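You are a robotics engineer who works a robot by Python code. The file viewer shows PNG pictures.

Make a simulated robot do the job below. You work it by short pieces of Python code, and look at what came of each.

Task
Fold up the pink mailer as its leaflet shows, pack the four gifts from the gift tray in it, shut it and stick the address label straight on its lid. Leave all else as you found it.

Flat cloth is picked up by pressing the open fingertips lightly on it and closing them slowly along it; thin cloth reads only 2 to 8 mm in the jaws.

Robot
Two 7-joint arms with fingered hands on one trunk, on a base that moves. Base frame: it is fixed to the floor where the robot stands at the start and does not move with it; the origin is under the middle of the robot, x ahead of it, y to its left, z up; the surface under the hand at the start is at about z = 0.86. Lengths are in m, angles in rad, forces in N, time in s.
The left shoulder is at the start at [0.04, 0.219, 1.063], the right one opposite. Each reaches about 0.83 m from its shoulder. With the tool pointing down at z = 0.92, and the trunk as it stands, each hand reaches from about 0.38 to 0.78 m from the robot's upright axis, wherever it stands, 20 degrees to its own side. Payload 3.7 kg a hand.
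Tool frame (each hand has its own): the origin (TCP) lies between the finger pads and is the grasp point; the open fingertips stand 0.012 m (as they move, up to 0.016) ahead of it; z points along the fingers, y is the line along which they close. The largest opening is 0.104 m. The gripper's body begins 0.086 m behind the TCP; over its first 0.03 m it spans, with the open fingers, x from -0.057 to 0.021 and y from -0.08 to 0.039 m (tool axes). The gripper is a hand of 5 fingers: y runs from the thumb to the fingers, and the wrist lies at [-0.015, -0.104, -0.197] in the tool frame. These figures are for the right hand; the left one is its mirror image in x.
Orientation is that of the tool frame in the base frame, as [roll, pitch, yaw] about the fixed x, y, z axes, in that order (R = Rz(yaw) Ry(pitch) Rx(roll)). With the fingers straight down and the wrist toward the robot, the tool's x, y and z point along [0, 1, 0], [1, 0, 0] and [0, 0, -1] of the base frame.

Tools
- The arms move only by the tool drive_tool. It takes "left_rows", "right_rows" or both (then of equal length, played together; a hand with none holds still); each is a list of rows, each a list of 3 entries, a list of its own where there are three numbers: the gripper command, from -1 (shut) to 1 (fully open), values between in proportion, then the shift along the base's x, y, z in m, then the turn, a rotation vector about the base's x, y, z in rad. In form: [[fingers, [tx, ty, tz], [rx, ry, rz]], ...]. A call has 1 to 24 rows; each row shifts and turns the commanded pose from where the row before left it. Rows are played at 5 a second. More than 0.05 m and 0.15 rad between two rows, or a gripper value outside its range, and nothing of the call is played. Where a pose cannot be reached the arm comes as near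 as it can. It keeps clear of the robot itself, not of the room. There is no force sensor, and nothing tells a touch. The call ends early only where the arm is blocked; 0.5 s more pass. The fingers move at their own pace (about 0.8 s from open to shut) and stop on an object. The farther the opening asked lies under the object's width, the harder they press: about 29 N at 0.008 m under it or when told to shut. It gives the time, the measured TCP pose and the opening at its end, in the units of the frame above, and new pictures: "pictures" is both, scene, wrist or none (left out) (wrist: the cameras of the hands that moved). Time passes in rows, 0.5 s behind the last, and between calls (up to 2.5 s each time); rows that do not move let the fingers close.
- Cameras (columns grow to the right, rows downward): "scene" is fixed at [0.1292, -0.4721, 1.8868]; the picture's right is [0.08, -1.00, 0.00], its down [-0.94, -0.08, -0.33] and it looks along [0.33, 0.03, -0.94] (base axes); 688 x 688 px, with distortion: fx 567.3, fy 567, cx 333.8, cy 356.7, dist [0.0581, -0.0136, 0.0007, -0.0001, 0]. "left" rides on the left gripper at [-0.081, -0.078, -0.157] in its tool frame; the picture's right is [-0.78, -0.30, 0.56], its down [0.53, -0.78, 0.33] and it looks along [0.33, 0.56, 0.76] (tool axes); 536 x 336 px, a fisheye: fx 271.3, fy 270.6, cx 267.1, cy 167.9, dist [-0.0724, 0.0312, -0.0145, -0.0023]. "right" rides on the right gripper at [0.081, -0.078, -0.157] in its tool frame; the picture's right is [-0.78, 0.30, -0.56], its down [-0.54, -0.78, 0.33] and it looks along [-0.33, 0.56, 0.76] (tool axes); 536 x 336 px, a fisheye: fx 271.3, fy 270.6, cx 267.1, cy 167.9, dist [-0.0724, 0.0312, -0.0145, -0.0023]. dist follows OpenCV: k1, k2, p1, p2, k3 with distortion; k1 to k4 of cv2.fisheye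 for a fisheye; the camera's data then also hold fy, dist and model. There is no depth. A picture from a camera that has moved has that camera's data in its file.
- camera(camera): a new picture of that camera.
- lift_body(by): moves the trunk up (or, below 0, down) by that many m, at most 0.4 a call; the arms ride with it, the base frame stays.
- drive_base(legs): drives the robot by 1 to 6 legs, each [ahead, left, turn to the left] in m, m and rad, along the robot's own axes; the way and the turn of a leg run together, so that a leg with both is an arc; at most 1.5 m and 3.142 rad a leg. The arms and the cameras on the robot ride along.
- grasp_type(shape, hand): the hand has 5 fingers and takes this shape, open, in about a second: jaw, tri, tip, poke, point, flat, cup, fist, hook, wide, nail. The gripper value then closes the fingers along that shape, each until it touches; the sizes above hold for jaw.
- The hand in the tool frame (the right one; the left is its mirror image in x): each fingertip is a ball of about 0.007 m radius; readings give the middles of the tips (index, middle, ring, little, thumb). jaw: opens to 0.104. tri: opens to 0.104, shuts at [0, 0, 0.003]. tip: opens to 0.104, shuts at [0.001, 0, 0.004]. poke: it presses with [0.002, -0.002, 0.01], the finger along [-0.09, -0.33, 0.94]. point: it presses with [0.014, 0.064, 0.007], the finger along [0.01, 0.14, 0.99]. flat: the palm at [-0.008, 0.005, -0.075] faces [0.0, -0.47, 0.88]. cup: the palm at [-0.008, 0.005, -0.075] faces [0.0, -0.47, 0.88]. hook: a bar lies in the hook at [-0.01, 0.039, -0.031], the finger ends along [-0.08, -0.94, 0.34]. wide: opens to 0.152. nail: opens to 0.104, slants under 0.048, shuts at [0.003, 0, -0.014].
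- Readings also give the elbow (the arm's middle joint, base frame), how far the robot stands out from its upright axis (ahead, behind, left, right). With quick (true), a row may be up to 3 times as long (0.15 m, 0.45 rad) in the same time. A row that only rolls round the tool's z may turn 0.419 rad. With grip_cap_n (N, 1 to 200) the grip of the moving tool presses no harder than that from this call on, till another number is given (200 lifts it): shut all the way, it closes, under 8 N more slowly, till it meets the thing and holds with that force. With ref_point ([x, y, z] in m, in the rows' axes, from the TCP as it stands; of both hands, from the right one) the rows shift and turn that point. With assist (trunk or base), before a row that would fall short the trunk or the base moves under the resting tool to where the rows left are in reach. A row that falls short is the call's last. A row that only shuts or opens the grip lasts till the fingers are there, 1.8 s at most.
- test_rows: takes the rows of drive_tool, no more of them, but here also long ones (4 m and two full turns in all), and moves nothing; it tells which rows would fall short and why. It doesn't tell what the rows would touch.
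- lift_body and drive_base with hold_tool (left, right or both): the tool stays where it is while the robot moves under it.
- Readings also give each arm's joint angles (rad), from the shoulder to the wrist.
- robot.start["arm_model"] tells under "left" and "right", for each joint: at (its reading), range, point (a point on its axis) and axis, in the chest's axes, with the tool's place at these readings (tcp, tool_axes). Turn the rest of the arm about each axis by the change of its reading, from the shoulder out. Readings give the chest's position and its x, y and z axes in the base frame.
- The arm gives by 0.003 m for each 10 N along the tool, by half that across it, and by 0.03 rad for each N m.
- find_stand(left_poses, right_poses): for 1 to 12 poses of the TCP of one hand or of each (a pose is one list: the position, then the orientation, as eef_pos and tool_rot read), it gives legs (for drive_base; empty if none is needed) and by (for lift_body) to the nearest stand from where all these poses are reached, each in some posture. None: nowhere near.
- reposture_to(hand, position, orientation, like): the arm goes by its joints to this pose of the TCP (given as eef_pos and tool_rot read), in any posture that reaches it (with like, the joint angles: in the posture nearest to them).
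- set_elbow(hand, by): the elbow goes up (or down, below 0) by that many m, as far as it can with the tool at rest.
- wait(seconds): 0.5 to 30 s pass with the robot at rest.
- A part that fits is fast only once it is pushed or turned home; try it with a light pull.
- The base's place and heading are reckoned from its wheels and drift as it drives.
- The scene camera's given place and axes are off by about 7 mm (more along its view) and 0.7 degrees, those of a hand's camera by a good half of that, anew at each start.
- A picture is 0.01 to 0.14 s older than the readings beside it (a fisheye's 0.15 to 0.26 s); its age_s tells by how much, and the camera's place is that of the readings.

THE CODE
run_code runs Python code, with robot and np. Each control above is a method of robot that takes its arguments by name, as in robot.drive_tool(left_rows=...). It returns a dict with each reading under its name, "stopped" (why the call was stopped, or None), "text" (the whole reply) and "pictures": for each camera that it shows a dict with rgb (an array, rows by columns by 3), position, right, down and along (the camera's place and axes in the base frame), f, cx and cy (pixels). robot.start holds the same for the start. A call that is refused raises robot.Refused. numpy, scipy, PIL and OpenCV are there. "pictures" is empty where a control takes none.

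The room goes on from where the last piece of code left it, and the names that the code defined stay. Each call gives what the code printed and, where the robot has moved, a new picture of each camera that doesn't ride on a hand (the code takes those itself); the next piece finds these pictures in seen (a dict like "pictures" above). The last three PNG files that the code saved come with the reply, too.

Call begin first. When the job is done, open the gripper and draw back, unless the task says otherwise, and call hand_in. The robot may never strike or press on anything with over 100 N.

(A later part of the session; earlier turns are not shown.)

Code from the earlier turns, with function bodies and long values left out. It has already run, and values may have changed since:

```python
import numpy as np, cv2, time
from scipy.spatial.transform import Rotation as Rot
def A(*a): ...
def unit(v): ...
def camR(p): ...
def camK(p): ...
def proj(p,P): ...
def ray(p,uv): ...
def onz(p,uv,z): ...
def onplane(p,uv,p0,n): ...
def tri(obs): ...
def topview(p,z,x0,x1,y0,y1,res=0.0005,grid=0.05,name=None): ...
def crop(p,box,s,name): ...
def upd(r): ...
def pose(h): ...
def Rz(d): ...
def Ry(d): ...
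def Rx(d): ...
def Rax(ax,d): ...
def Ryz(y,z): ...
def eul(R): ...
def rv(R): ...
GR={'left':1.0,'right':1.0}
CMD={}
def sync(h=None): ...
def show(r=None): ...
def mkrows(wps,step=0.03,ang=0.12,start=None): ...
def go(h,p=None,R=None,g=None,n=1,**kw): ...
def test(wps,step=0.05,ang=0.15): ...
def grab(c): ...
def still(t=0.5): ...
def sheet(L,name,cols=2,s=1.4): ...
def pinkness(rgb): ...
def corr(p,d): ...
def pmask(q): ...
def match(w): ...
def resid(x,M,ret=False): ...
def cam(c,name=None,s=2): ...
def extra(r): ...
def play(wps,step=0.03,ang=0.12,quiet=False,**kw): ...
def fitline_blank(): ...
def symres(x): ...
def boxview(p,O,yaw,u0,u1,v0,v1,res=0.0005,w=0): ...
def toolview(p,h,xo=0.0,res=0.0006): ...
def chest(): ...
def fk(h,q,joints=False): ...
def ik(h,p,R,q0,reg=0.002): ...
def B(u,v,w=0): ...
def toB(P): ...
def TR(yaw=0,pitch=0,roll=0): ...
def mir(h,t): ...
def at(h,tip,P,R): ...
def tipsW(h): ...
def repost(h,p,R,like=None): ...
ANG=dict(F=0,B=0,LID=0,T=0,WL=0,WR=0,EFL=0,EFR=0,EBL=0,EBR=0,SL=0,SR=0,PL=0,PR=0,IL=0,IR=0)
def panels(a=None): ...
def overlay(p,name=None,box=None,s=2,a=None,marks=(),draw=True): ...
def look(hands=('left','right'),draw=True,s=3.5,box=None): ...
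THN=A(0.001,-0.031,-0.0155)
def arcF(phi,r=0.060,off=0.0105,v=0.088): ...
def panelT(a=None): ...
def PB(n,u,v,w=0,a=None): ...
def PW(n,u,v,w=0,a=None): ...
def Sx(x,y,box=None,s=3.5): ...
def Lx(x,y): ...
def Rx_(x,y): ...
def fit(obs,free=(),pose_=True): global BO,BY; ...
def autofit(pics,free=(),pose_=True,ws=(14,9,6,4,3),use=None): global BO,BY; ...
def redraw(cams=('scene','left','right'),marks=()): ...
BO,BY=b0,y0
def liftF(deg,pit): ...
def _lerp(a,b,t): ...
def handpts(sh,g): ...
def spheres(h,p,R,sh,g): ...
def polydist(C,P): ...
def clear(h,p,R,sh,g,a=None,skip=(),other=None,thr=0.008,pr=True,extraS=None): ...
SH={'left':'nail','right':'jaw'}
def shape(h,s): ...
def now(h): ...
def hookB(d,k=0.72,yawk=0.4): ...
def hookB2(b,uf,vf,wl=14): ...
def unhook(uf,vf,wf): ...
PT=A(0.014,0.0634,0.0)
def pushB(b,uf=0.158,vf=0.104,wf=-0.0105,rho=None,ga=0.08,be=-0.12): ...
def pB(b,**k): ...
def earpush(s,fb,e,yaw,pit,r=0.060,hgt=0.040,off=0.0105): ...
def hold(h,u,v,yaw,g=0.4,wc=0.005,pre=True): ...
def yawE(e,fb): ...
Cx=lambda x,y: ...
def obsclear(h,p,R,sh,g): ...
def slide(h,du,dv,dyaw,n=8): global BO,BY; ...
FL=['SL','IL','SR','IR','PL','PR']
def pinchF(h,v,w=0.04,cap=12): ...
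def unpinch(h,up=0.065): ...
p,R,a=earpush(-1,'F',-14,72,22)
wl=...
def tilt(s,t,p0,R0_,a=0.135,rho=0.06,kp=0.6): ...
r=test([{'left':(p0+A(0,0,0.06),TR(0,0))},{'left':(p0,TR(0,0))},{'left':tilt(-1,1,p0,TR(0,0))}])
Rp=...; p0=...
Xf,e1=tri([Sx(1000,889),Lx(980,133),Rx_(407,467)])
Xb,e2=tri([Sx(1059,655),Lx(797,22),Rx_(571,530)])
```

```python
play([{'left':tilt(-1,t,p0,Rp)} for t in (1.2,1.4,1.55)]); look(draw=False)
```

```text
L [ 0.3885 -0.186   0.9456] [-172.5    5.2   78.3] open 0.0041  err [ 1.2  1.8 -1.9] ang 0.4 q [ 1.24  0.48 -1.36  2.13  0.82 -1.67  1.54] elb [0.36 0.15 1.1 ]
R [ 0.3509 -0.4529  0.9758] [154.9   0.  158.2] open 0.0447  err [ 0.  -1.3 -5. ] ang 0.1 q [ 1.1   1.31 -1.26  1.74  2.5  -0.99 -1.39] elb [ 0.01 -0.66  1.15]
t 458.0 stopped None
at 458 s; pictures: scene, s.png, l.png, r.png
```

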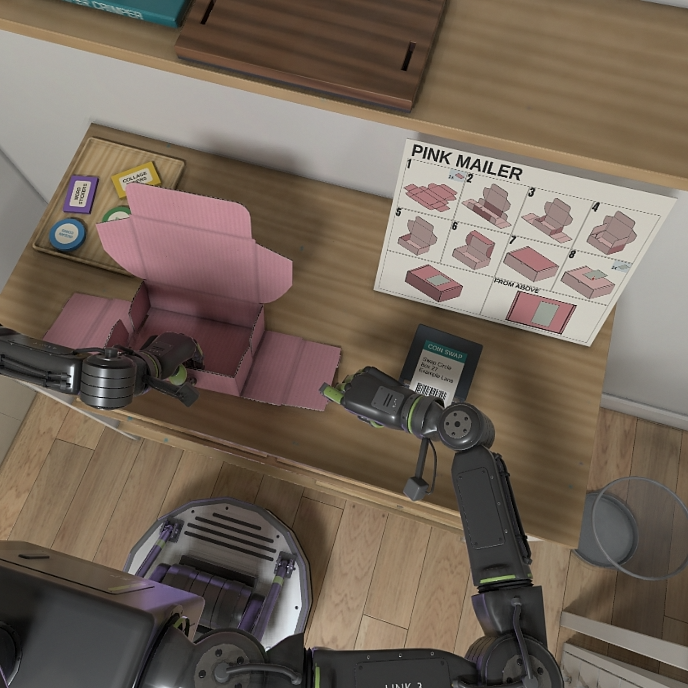

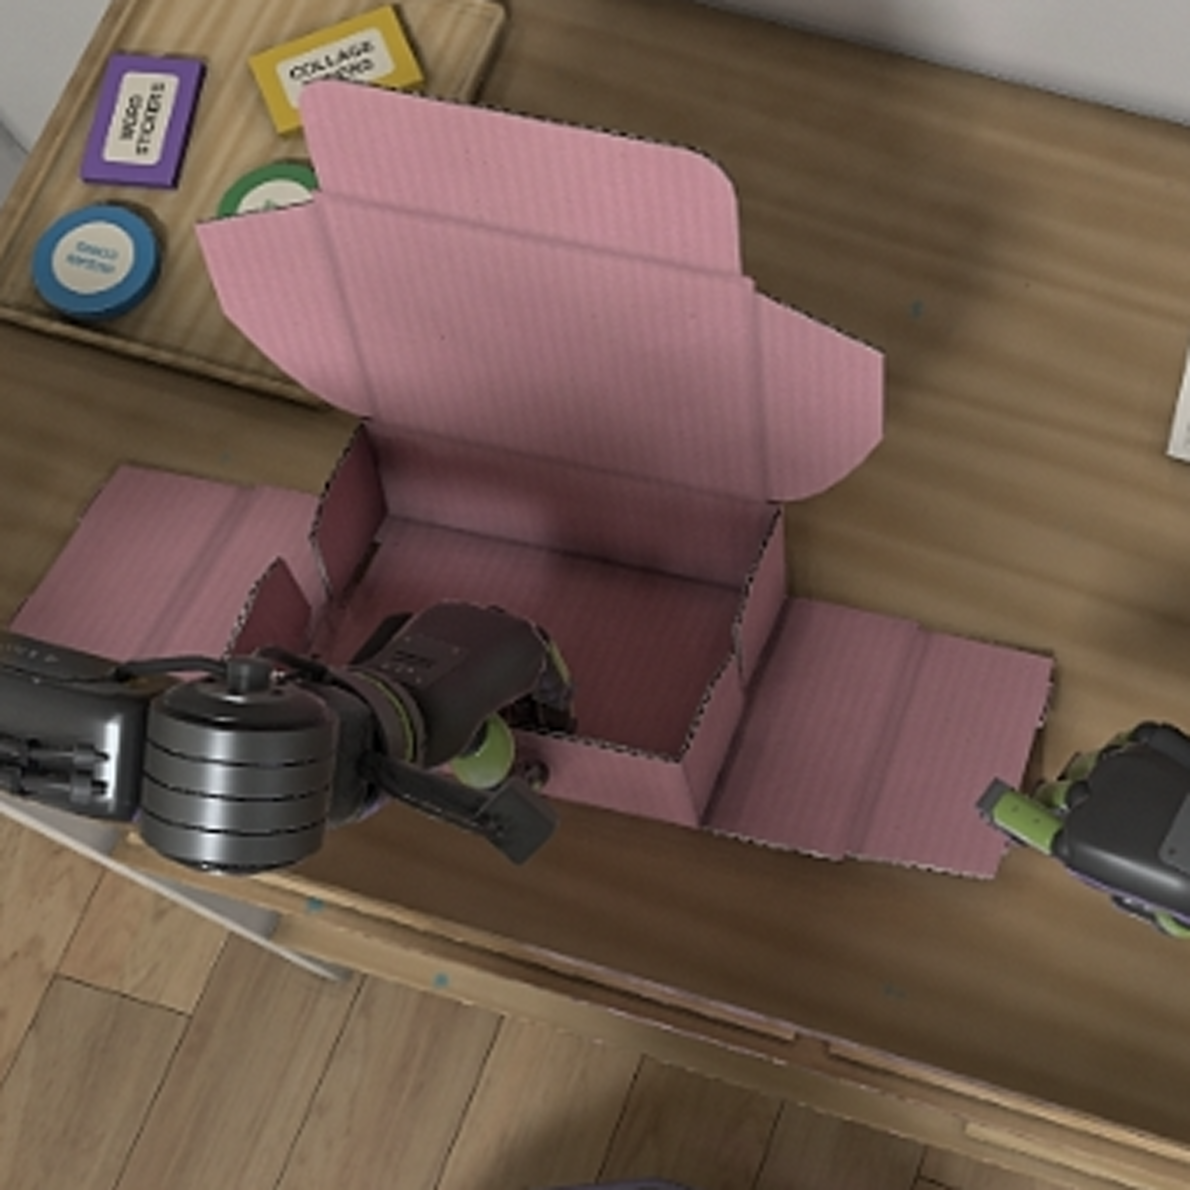

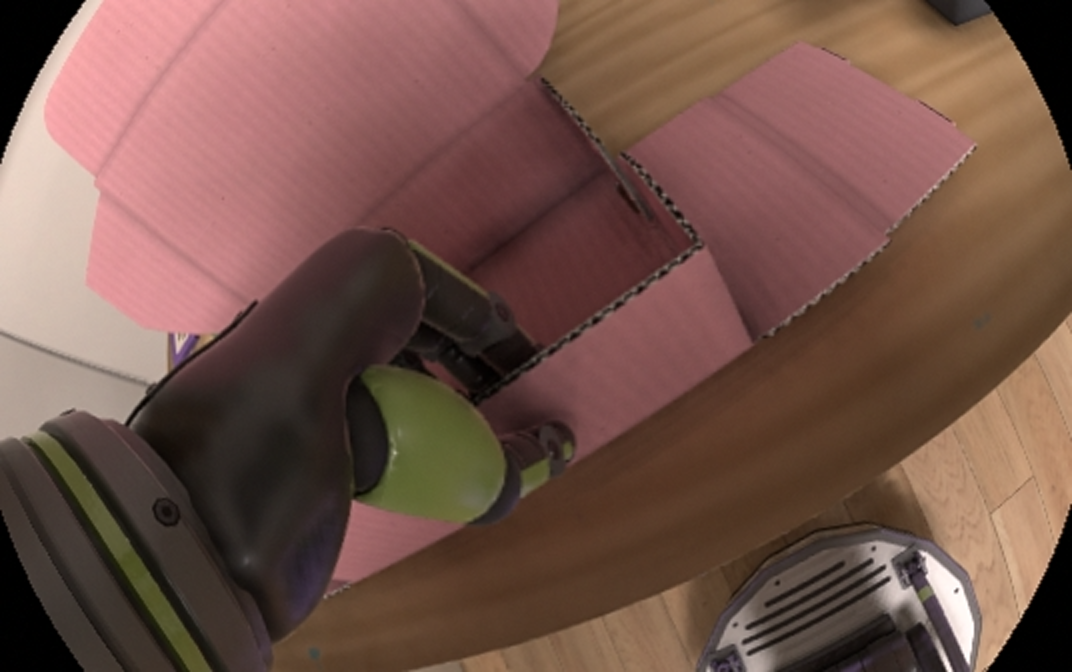

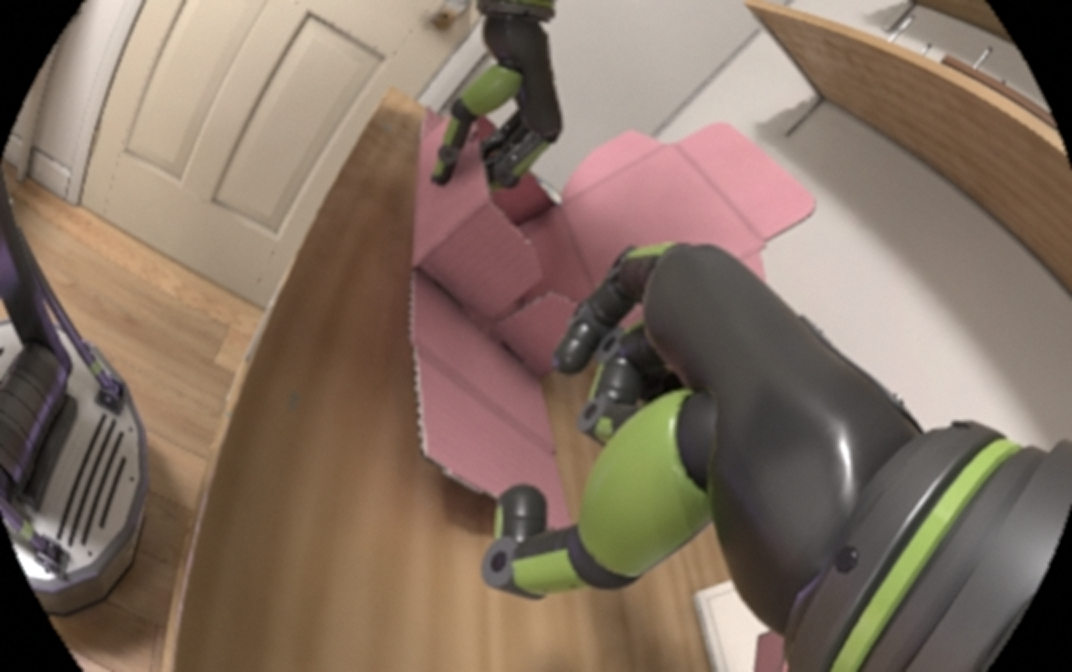

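```python
Xf,e1=tri([Sx(993,877),Lx(977,145),Rx_(424,453)]); Xb,e2=tri([Sx(1054,657),Lx(802,41),Rx_(571,530)]); Xf=toB(Xf); Xb=toB(Xb); print(Xf,e1,Xb,e2)
E=Xf*0.58+Xb*0.42; print(E)
Rr=TR(88,24)
wt=max(0.0145,E[2]-0.016)
wl=[{'right':(at('right',THN,B(E[0],E[1]-0.02,0.08),Rr),Rr)},{'right':(at('right',THN,B(E[0],E[1]-0.02,wt+0.002),Rr),Rr),'step':0.012}]
print(obsclear('right',*wl[1]['right'],'nail',-0.12))
if min(x[2] for x in obsclear('right',*wl[1]['right'],'nail',-0.12))>10:
    play(wl); print(toB(tipsW('right'))); look(('right',),draw=False)
```

```text
[-0.0514 -0.263   0.0469] [0.8292486101191235, 1.5377799130459546, 0.19939742044455988] [ 0.0814 -0.2531  0.0105] [1.5501651551792814, 1.388262859270584, 1.5272610959745938]
[ 0.0044 -0.2589  0.0316]
[('printer', 'flange', 16), ('label', 'flange', 16)]
L [ 0.3883 -0.1863  0.9455] [-172.7    5.4   78.3] open 0.0023  err [ 1.   1.5 -2. ] ang 0.2 q [ 1.24  0.48 -1.36  2.13  0.82 -1.68  1.55] elb [0.36 0.15 1.1 ]
R [ 0.4197 -0.4109  0.8741] [156.   -0.1 165.9] open 0.0447  err [ 1.4 -1.7 -2.8] ang 0.2 q [ 1.03  0.92 -1.3   1.34  2.42 -1.06 -1.57] elb [ 0.11 -0.62  1.09]
t 460.3 stopped None
[[ 0.0081 -0.2253  0.0389]
 [ 0.0166 -0.2692  0.0547]
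 [ 0.032  -0.2749  0.0604]
 [ 0.0435 -0.2793  0.0659]
 [ 0.0066 -0.28    0.014 ]]
at 460 s; pictures: scene, s.png, r.png
```

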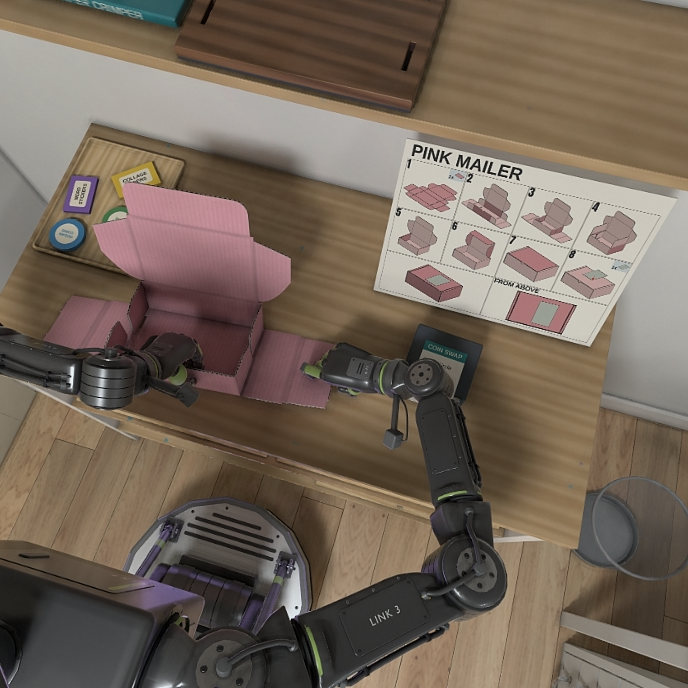

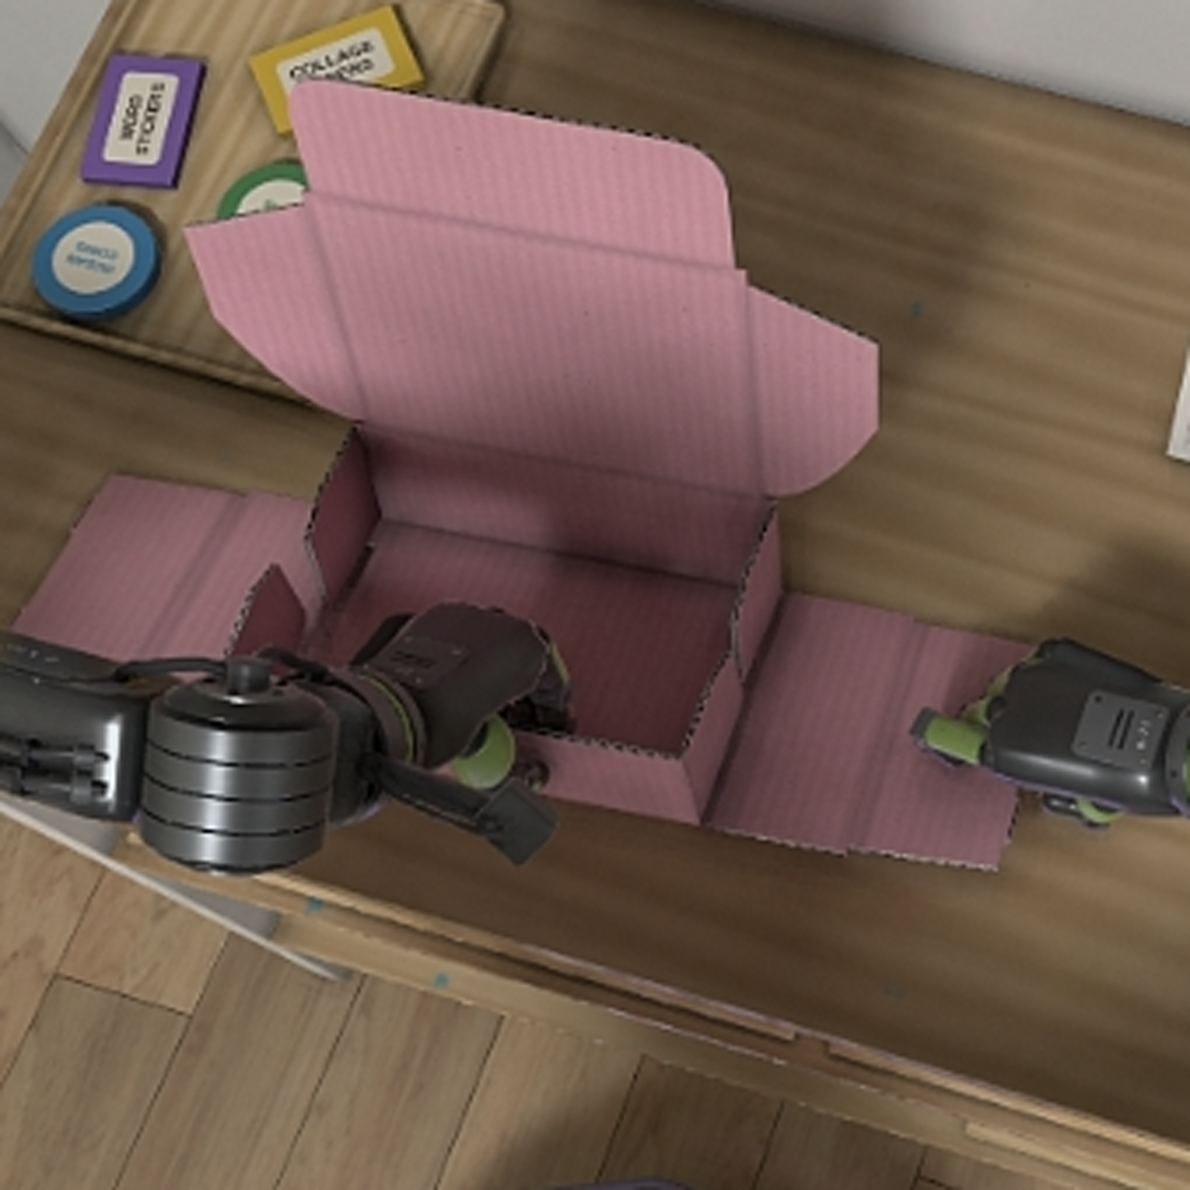

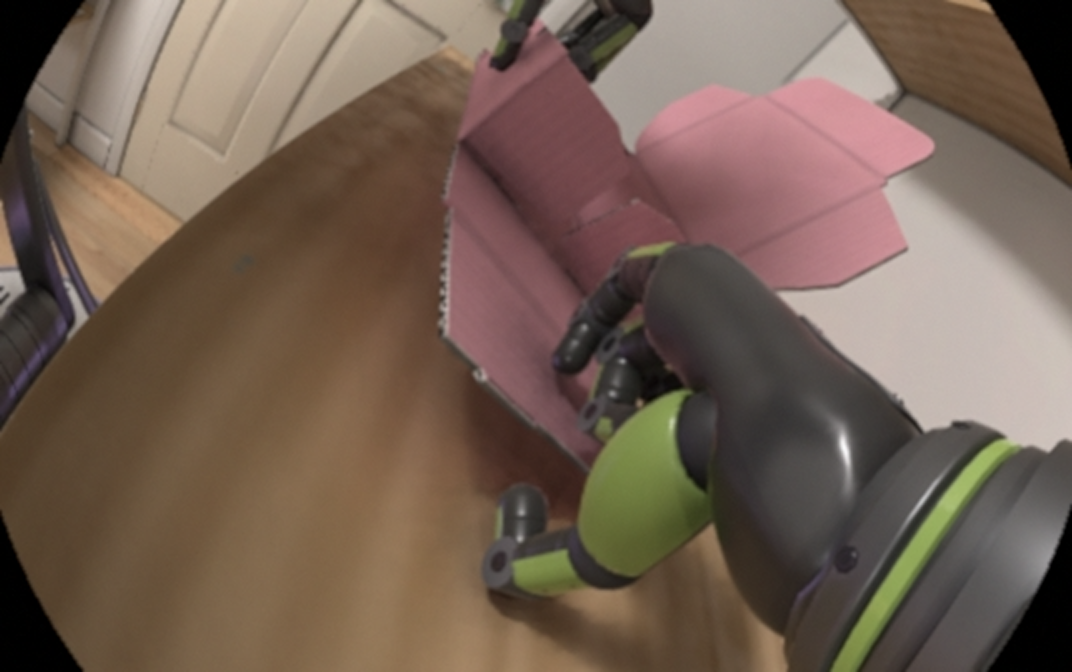

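```python
play([{'right':(at('right',THN,B(E[0],E[1]+0.009,wt+0.003),Rr),Rr),'step':0.005}],quiet=True)
overlay(cam('right'),'a.png',draw=False)
pr=CMD['right'][0].copy()
play([{'left':tilt(-1,t,p0,Rp),'right':(pr+Rz(BY)@A(-0.004,-0.004,0.002)*(1.55-t)/1.55,None)} for t in (1.3,1.05,0.8,0.6,0.4,0.2,0.05)])
look(draw=False)
```

```text
L [ 0.3735 -0.1899  0.9014] [-179.9    0.3   78.3] open 0.0022  err [ 0.2  0.9 -1. ] ang 0.2 q [ 1.19  0.4  -1.54  2.16  0.57 -1.74  1.65] elb [0.36 0.13 1.08]
R [ 0.4212 -0.384   0.8773] [155.9  -0.2 166. ] open 0.0447  err [ 1.5 -0.2 -2.5] ang 0.2 q [ 1.04  0.91 -1.33  1.41  2.4  -1.   -1.52] elb [ 0.11 -0.62  1.09]
t 463.6 stopped None
at 464 s; pictures: scene, s.png, l.png, r.png
```

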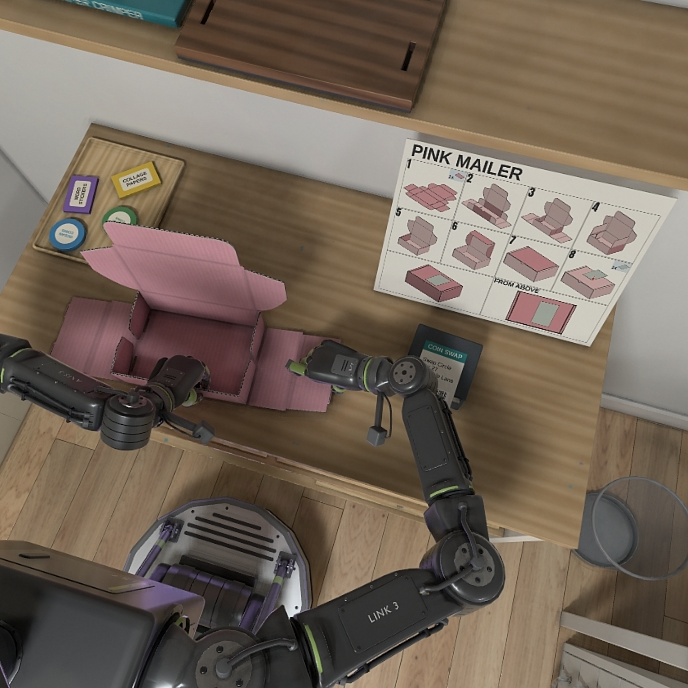

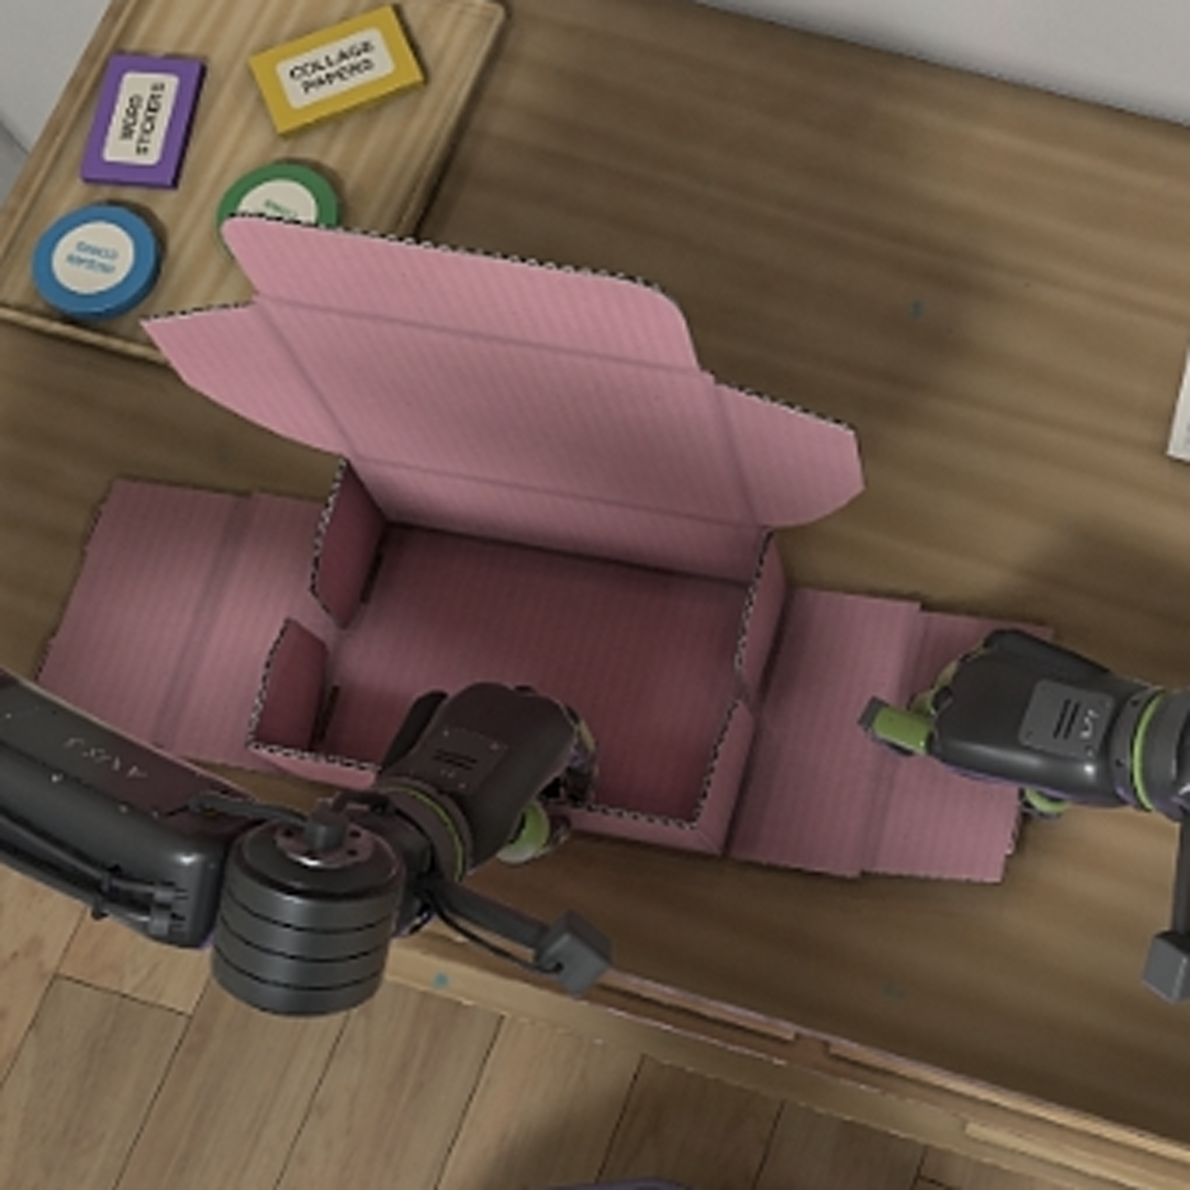

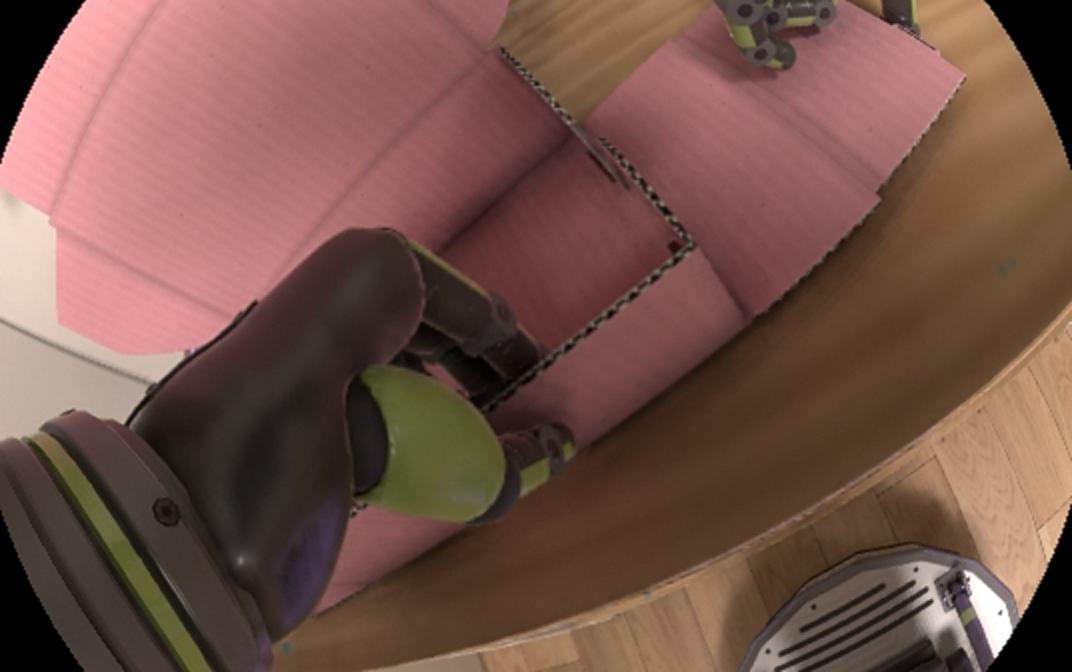

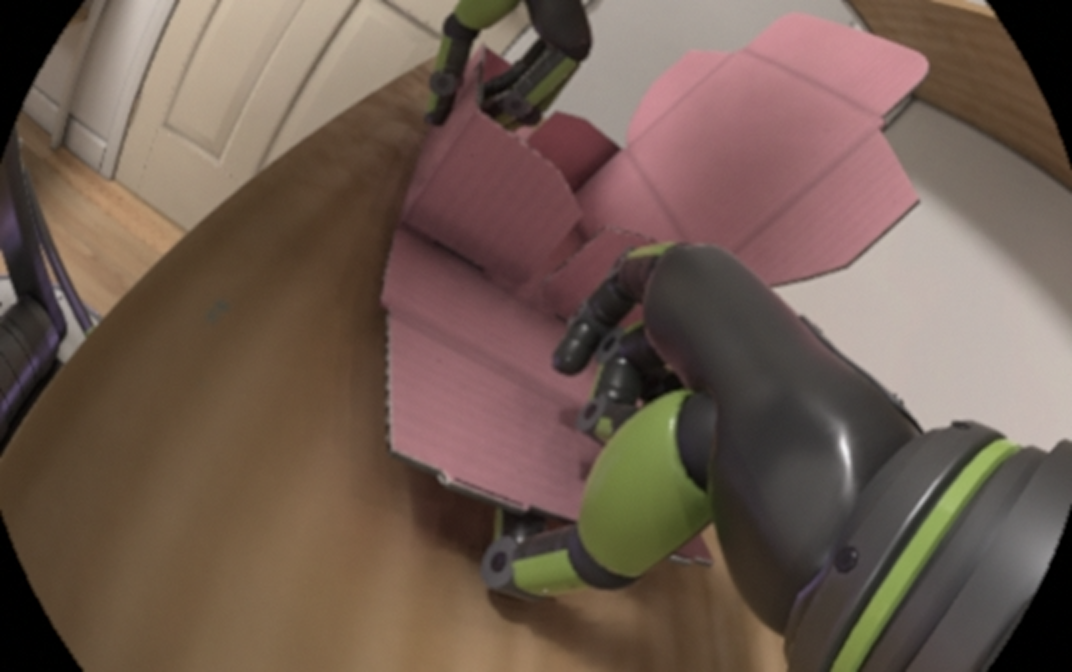

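```python
unpinch('left')
BY+=6; BO=BO+Rz(BY)@A(0,0.01,0); ANG.update(SR=5,PR=5,IR=5)
autofit([cam('scene')],free=['B','SR','IR'],use=['LID','T','WR']+FL)
play([{'left':(B(-0.008,0.03,0.10),TR(-10,0),0.4)}],quiet=True)
hold('left',-0.008,0.03,-10,pre=False,wc=0.006)
autofit([cam('scene'),cam('left')],free=['B','SR','IR'],use=['LID','T','WR']+FL,ws=(6,4,3))
print(toB(tipsW('right'))[4], np.linalg.inv(panelT()['IR'])@np.r_[toB(tipsW('right')[4]),1]); look()
```

```text
BO [ 0.4619 -0.1581  0.8608] BY -6.03 {'B': 87.5, 'SR': 9.5, 'IR': -16.6} n 197 med 0.53
BO [ 0.461  -0.1592  0.8608] BY -6.46 {'B': 87.5, 'SR': 12.4, 'IR': -13.8} n 194 med 0.46
[-0.0207 -0.2613  0.0175] [-0.0207 -0.2633 -0.0047  1.    ]
at 470 s; pictures: scene, s.png, l.png, r.png
```

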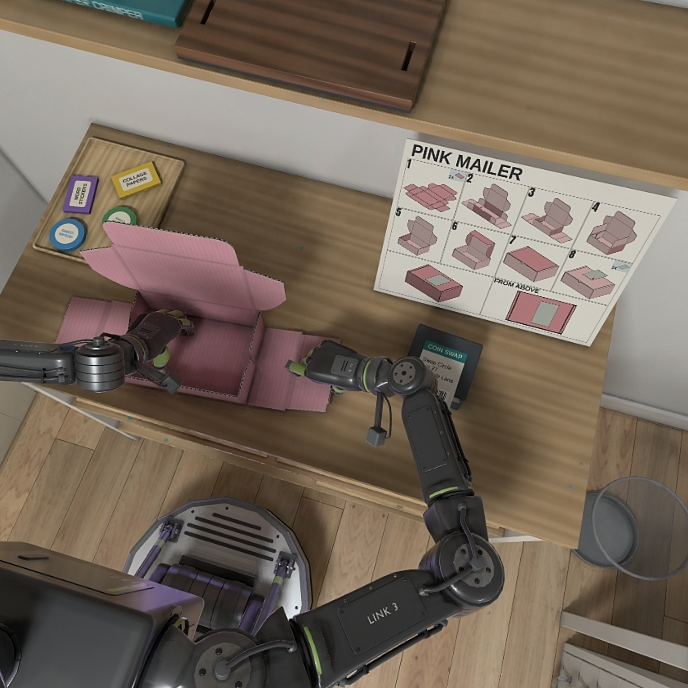

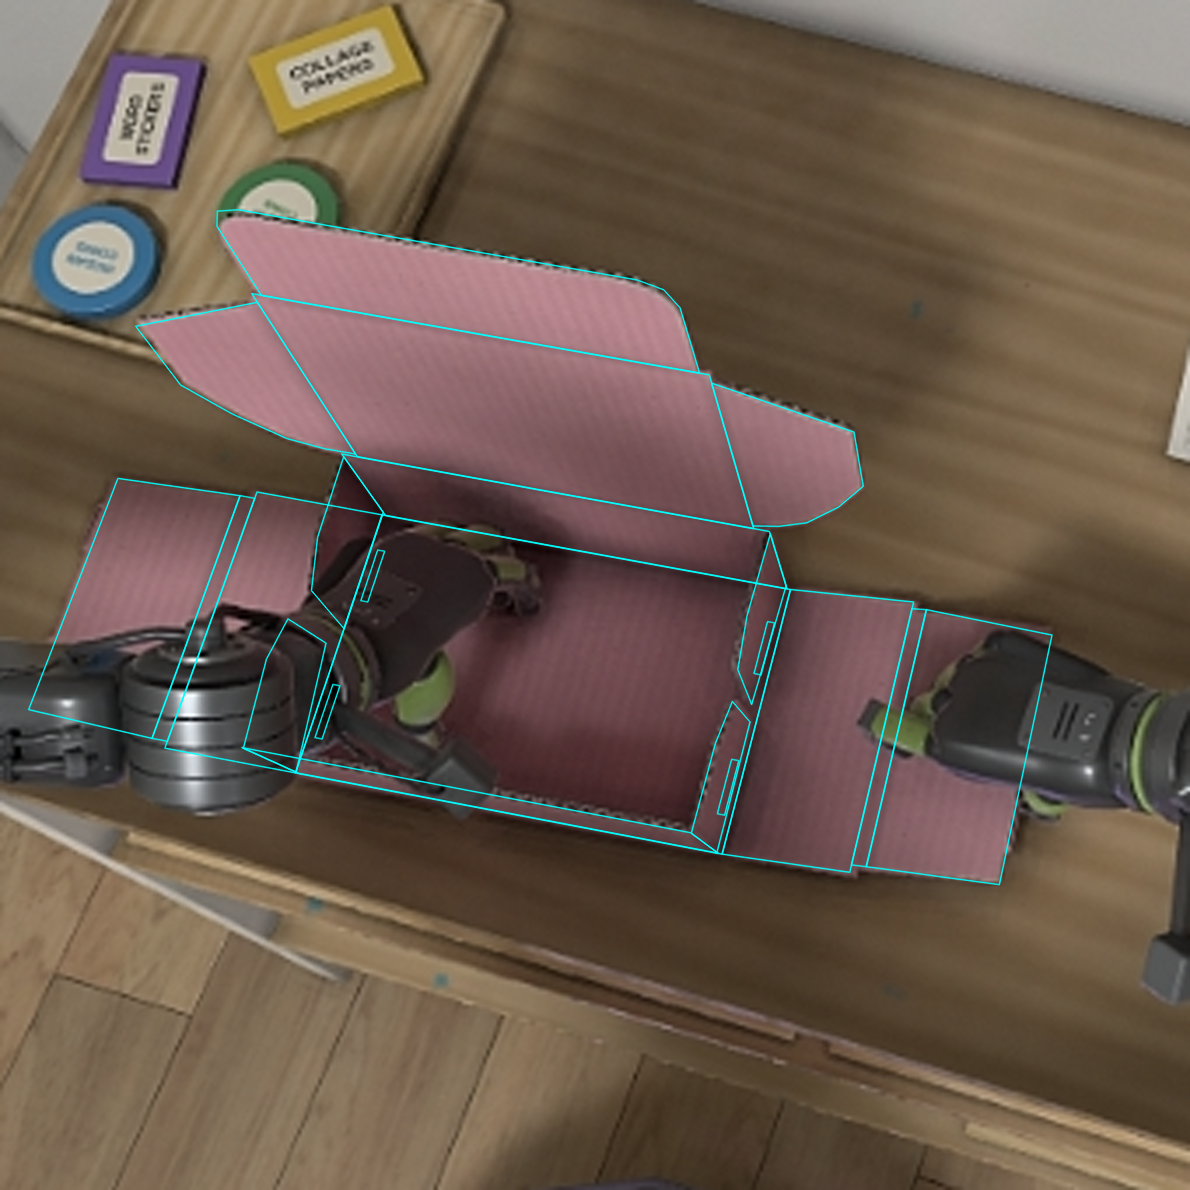

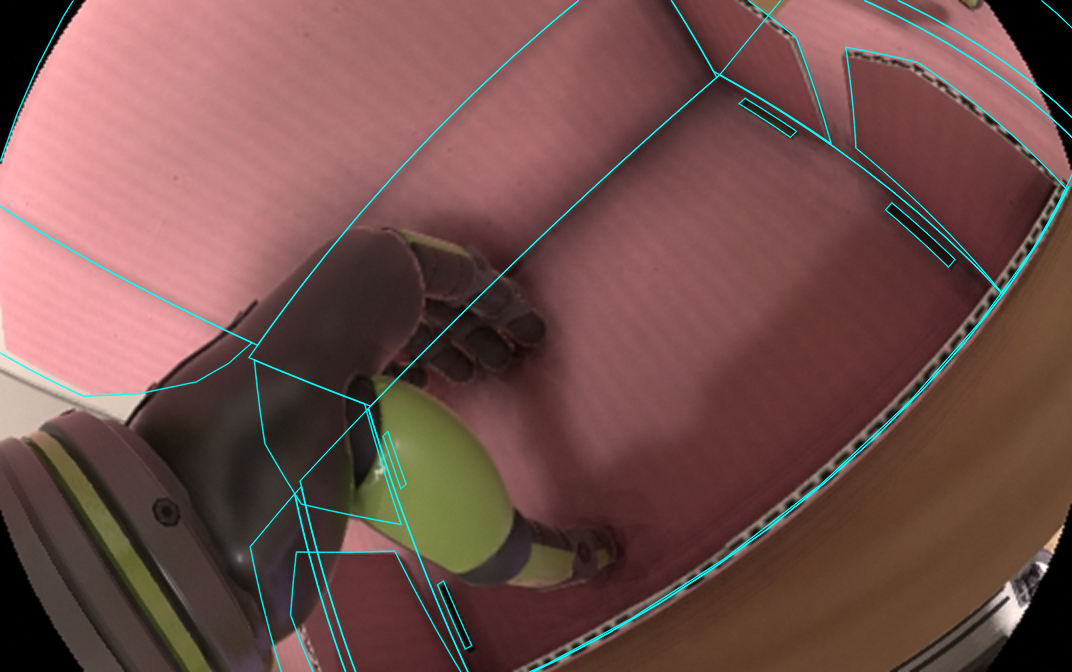

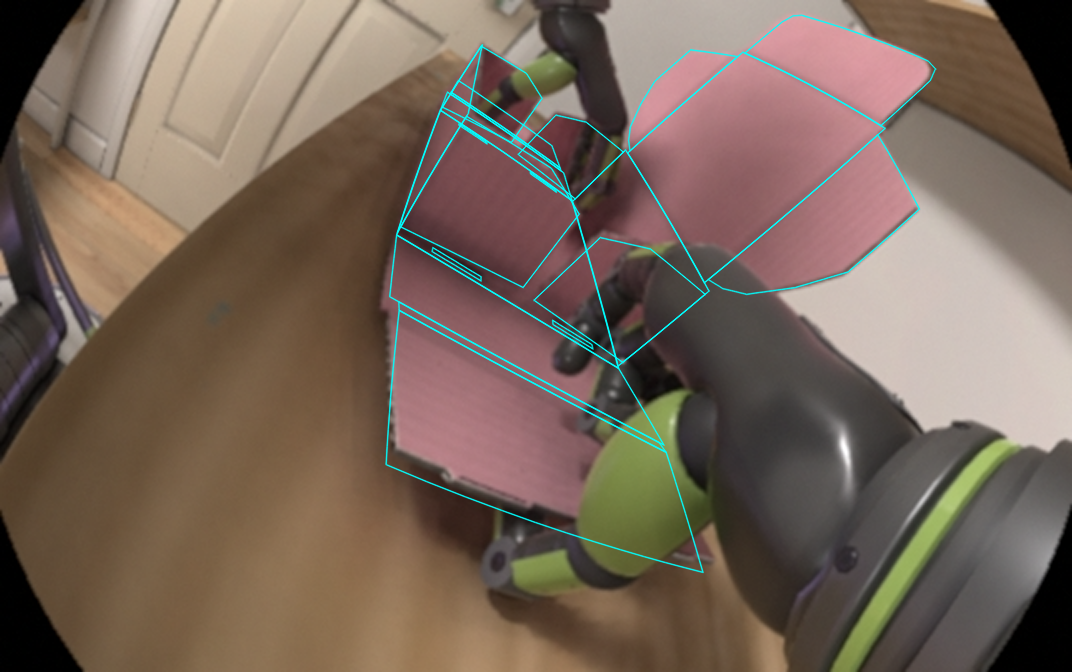

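```python
import inspect
ANG.update(SR=7,PR=4,IR=4)
show(); print(ANG,BO,BY,SH,GR)
for h in('left','right'): print(h,np.round(toB(tipsW(h)),4), np.round(toB(pose(h)[0]),4))
look()
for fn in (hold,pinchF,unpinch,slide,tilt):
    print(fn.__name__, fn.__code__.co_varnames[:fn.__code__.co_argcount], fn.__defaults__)
print(THN,PT)
```

```text
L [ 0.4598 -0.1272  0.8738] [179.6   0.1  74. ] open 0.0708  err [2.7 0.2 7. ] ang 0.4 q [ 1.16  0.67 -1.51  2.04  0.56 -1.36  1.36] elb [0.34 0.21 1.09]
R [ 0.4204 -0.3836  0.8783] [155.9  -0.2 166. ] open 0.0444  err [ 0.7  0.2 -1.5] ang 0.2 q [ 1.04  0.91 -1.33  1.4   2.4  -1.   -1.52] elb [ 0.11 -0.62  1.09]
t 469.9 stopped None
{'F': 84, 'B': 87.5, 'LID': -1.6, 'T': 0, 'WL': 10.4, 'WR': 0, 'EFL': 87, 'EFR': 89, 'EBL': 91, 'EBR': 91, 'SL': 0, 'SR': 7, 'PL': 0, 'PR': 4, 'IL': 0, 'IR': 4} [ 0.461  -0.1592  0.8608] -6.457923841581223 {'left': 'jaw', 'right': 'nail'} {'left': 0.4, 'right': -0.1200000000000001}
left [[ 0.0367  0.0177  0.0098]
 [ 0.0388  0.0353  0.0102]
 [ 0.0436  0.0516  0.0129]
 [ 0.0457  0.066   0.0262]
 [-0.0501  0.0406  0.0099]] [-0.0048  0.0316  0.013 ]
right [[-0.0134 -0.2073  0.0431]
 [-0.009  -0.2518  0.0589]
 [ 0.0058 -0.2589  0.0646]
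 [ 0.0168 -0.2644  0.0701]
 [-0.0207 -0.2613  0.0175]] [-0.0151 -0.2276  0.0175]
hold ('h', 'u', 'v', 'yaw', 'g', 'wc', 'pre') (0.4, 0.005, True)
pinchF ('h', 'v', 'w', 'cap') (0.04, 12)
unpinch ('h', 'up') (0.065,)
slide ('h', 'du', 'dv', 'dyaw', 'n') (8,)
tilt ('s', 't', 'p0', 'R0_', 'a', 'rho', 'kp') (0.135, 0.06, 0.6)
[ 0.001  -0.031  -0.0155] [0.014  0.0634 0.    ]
at 470 s; pictures: s.png, l.png, r.png
```

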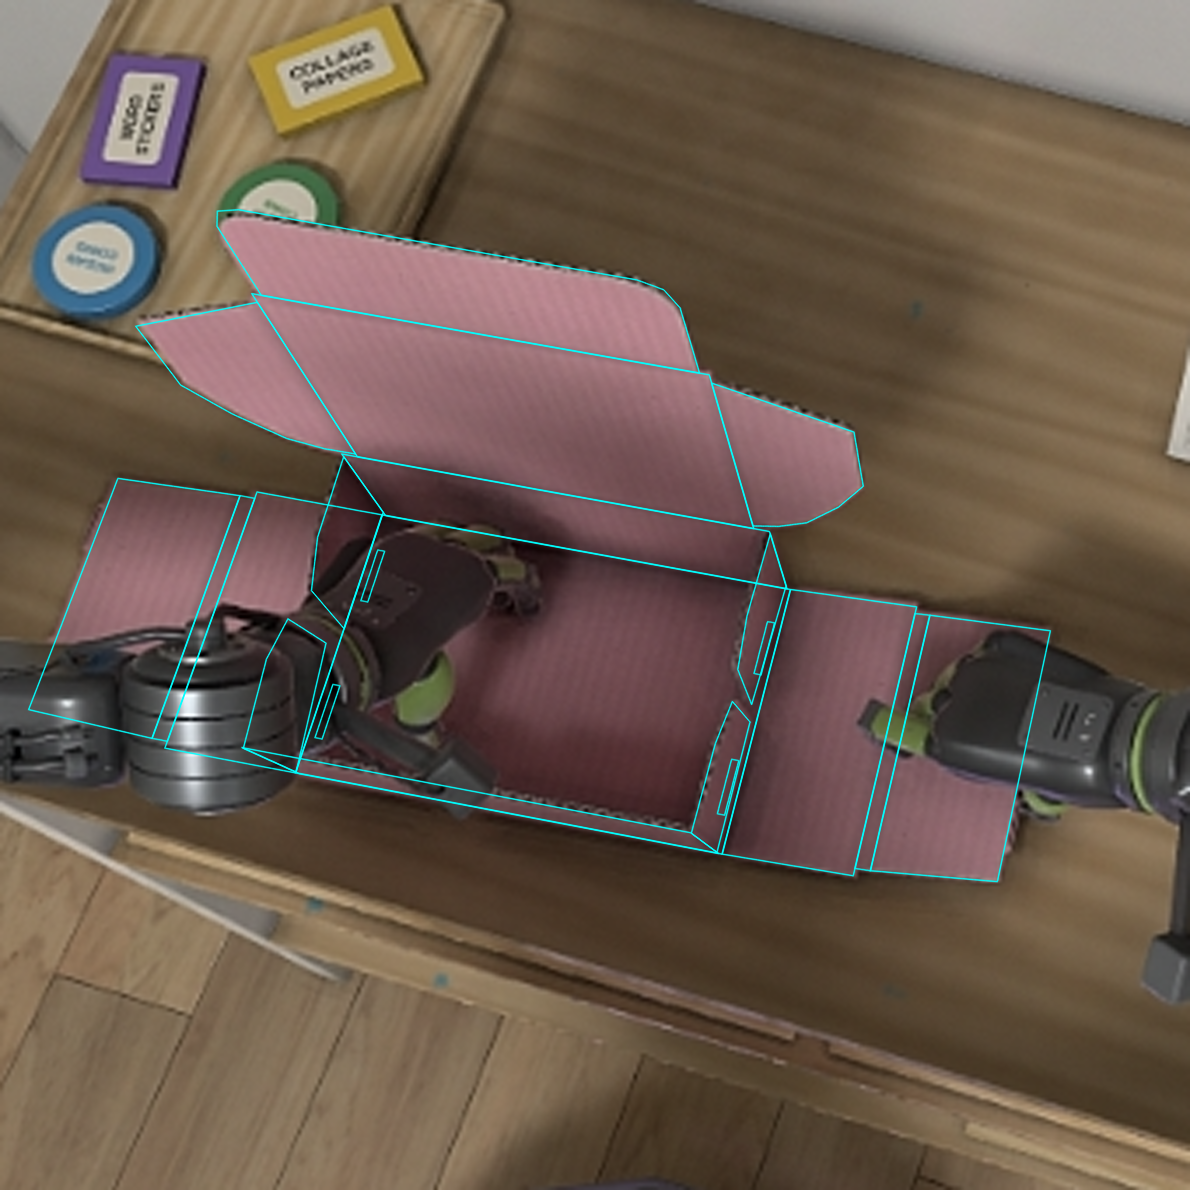

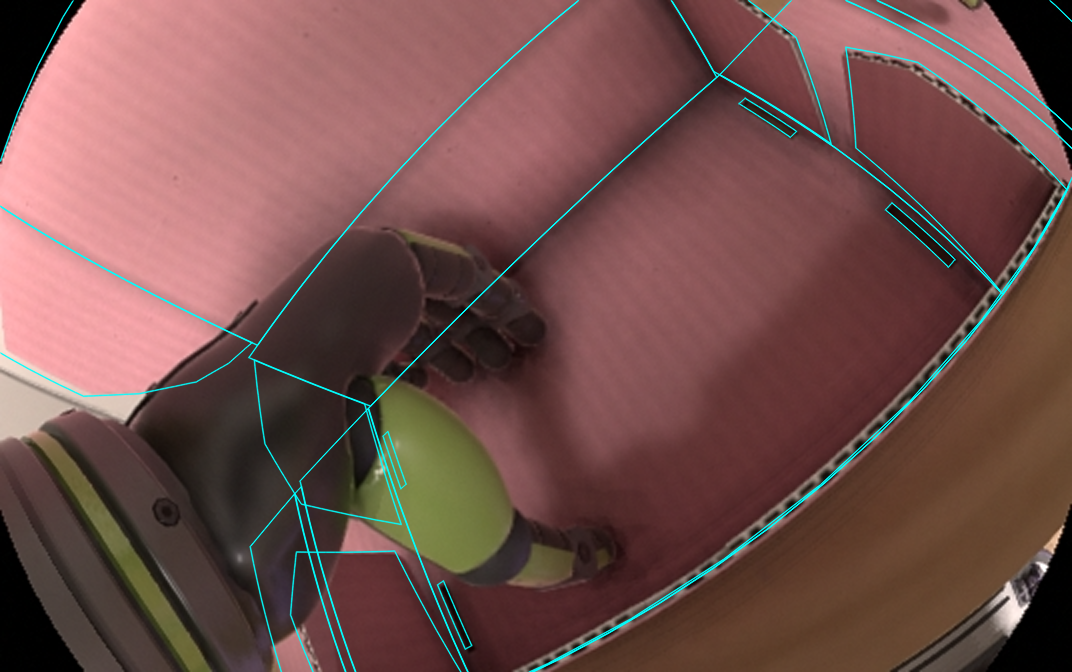

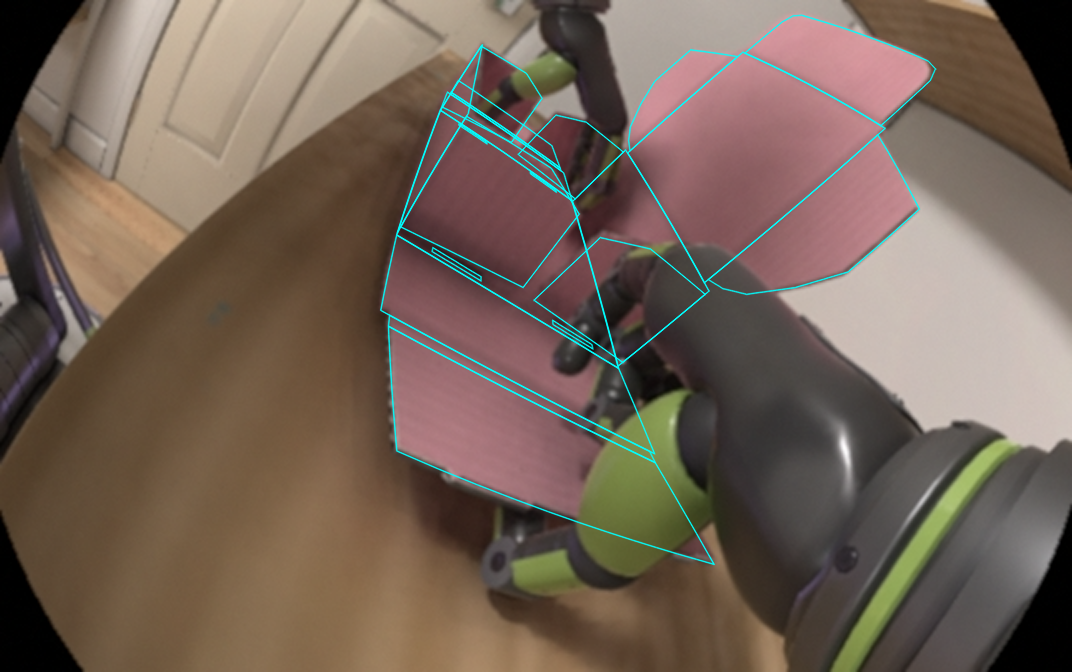

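```python
def sidepose(s,S,P,I,vf,pitch,yaw=85,u=-0.015,tip=THN,off=-0.0105):
    n='L' if s>0 else 'R'; h='left' if s>0 else 'right'
    a={'S'+n:S,'P'+n:P,'I'+n:I}
    C=PB('I'+n,u,s*vf,off,a); R=TR(-s*yaw,pitch)
    return at(h,tip,B(*C),R),R,a,C
seq=[(7,4,4,.262,24),(20,6,6,.259,24),(35,8,8,.256,24),(50,10,10,.253,24),(70,12,12,.25,22),(88,13,13,.25,20),(90,30,30,.25,20),(90,45,45,.25,20),(90,60,60,.25,20),(90,70,70,.25,20)]
W=[]
for S,P,I,vf,pt in seq:
    p,R,a,C=sidepose(-1,S,P,I,vf,pt)
    print((S,P,I),np.round(C,4),end=' '); clear('right',p,R,'nail',-0.12,a,other=now('left'))
    W.append({'right':(p,R,-0.12)})
r=test(W)
```

```text
(7, 4, 4) [-0.015  -0.2619  0.0165]    [(1.4, 't3', 'IR'), (5.8, 't2', 'table'), (6.3, 't3', 'table'), (6.5, 't2', 'IR')]
(20, 6, 6) [-0.015  -0.2503  0.0513]    [(1.2, 't3', 'IR'), (8.0, 't2', 'IR')]
(35, 8, 8) [-0.015  -0.2277  0.085 ]    [(0.9, 't3', 'IR')]
(50, 10, 10) [-0.015  -0.1974  0.11  ]    [(0.7, 't3', 'IR')]
(70, 12, 12) [-0.015  -0.1511  0.1281]    [(0.6, 't3', 'IR'), (6.0, 'r2', 'IR'), (6.1, 'm2', 'IR'), (6.5, 'r3', 'IR'), (6.6, 'm3', 'IR')]
(88, 13, 13) [-0.015  -0.108   0.1317]    [(0.6, 't3', 'IR'), (5.4, 'm2', 'IR'), (5.9, 'm3', 'IR')]
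(90, 30, 30) [-0.015  -0.0753  0.1147]    [(0.9, 't3', 'IR'), (7.7, 't2', 'IR')]
(90, 45, 45) [-0.015  -0.0615  0.0896]    [(-6.5, 'i2', 'otherhand'), (-6.0, 'i3', 'otherhand'), (-2.4, 't2', 'IR'), (-1.9, 't3', 'IR'), (4.8, 'i1', 'otherhand')]
(90, 60, 60) [-0.015  -0.0617  0.0612]    [(-11.5, 'i1', 'otherhand'), (-11.0, 'i2', 'otherhand'), (-9.2, 't2', 'IR'), (-8.7, 't3', 'IR'), (-2.0, 'i3', 'otherhand')]
(90, 70, 70) [-0.015  -0.0695  0.0441]    [(-9.0, 't2', 'IR'), (-7.0, 't3', 'IR'), (-1.3, 'i1', 'otherhand'), (-1.0, 't1', 'IR'), (-0.8, 'i2', 'otherhand'), (3.5, 't1', 'PR'), (6.4, 't2', 'PR')]
every row is in reach
right fingertips at the last pose, as now bent (base frame): [[0.451, -0.171, 0.923], [0.452, -0.215, 0.942], [0.467, -0.223, 0.949], [0.477, -0.229, 0.954], [0.439, -0.227, 0.902]]
at 470 s; pictures: scene
```

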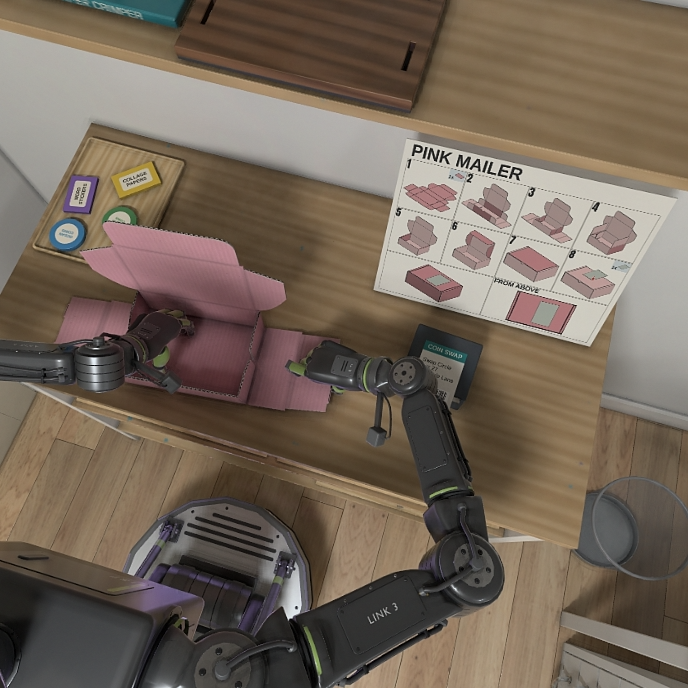

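```python
play(W[1:4],step=0.012)
ANG.update(SR=50,PR=10,IR=10)
print(np.round(toB(tipsW('right')),4))
look()
```

```text
L [ 0.4583 -0.128   0.8744] [179.6   0.1  73.6] open 0.0733  err [ 1.2 -0.6  7.6] ang 0.6 q [ 1.16  0.67 -1.51  2.04  0.56 -1.36  1.36] elb [0.34 0.21 1.09]
R [ 0.4337 -0.3213  0.9662] [156.2  -0.1 168.4] open 0.046  err [ 1.9 -1.5 -3. ] ang 0.2 q [ 1.23  0.85 -1.35  1.55  2.32 -0.97 -1.23] elb [ 0.14 -0.61  1.12]
t 473.3 stopped None
[[-0.0081 -0.1437  0.1309]
 [-0.0019 -0.1879  0.1469]
 [ 0.0132 -0.1944  0.1526]
 [ 0.0244 -0.1994  0.1582]
 [-0.0137 -0.1975  0.1064]]
at 473 s; pictures: scene, s.png, l.png, r.png
```

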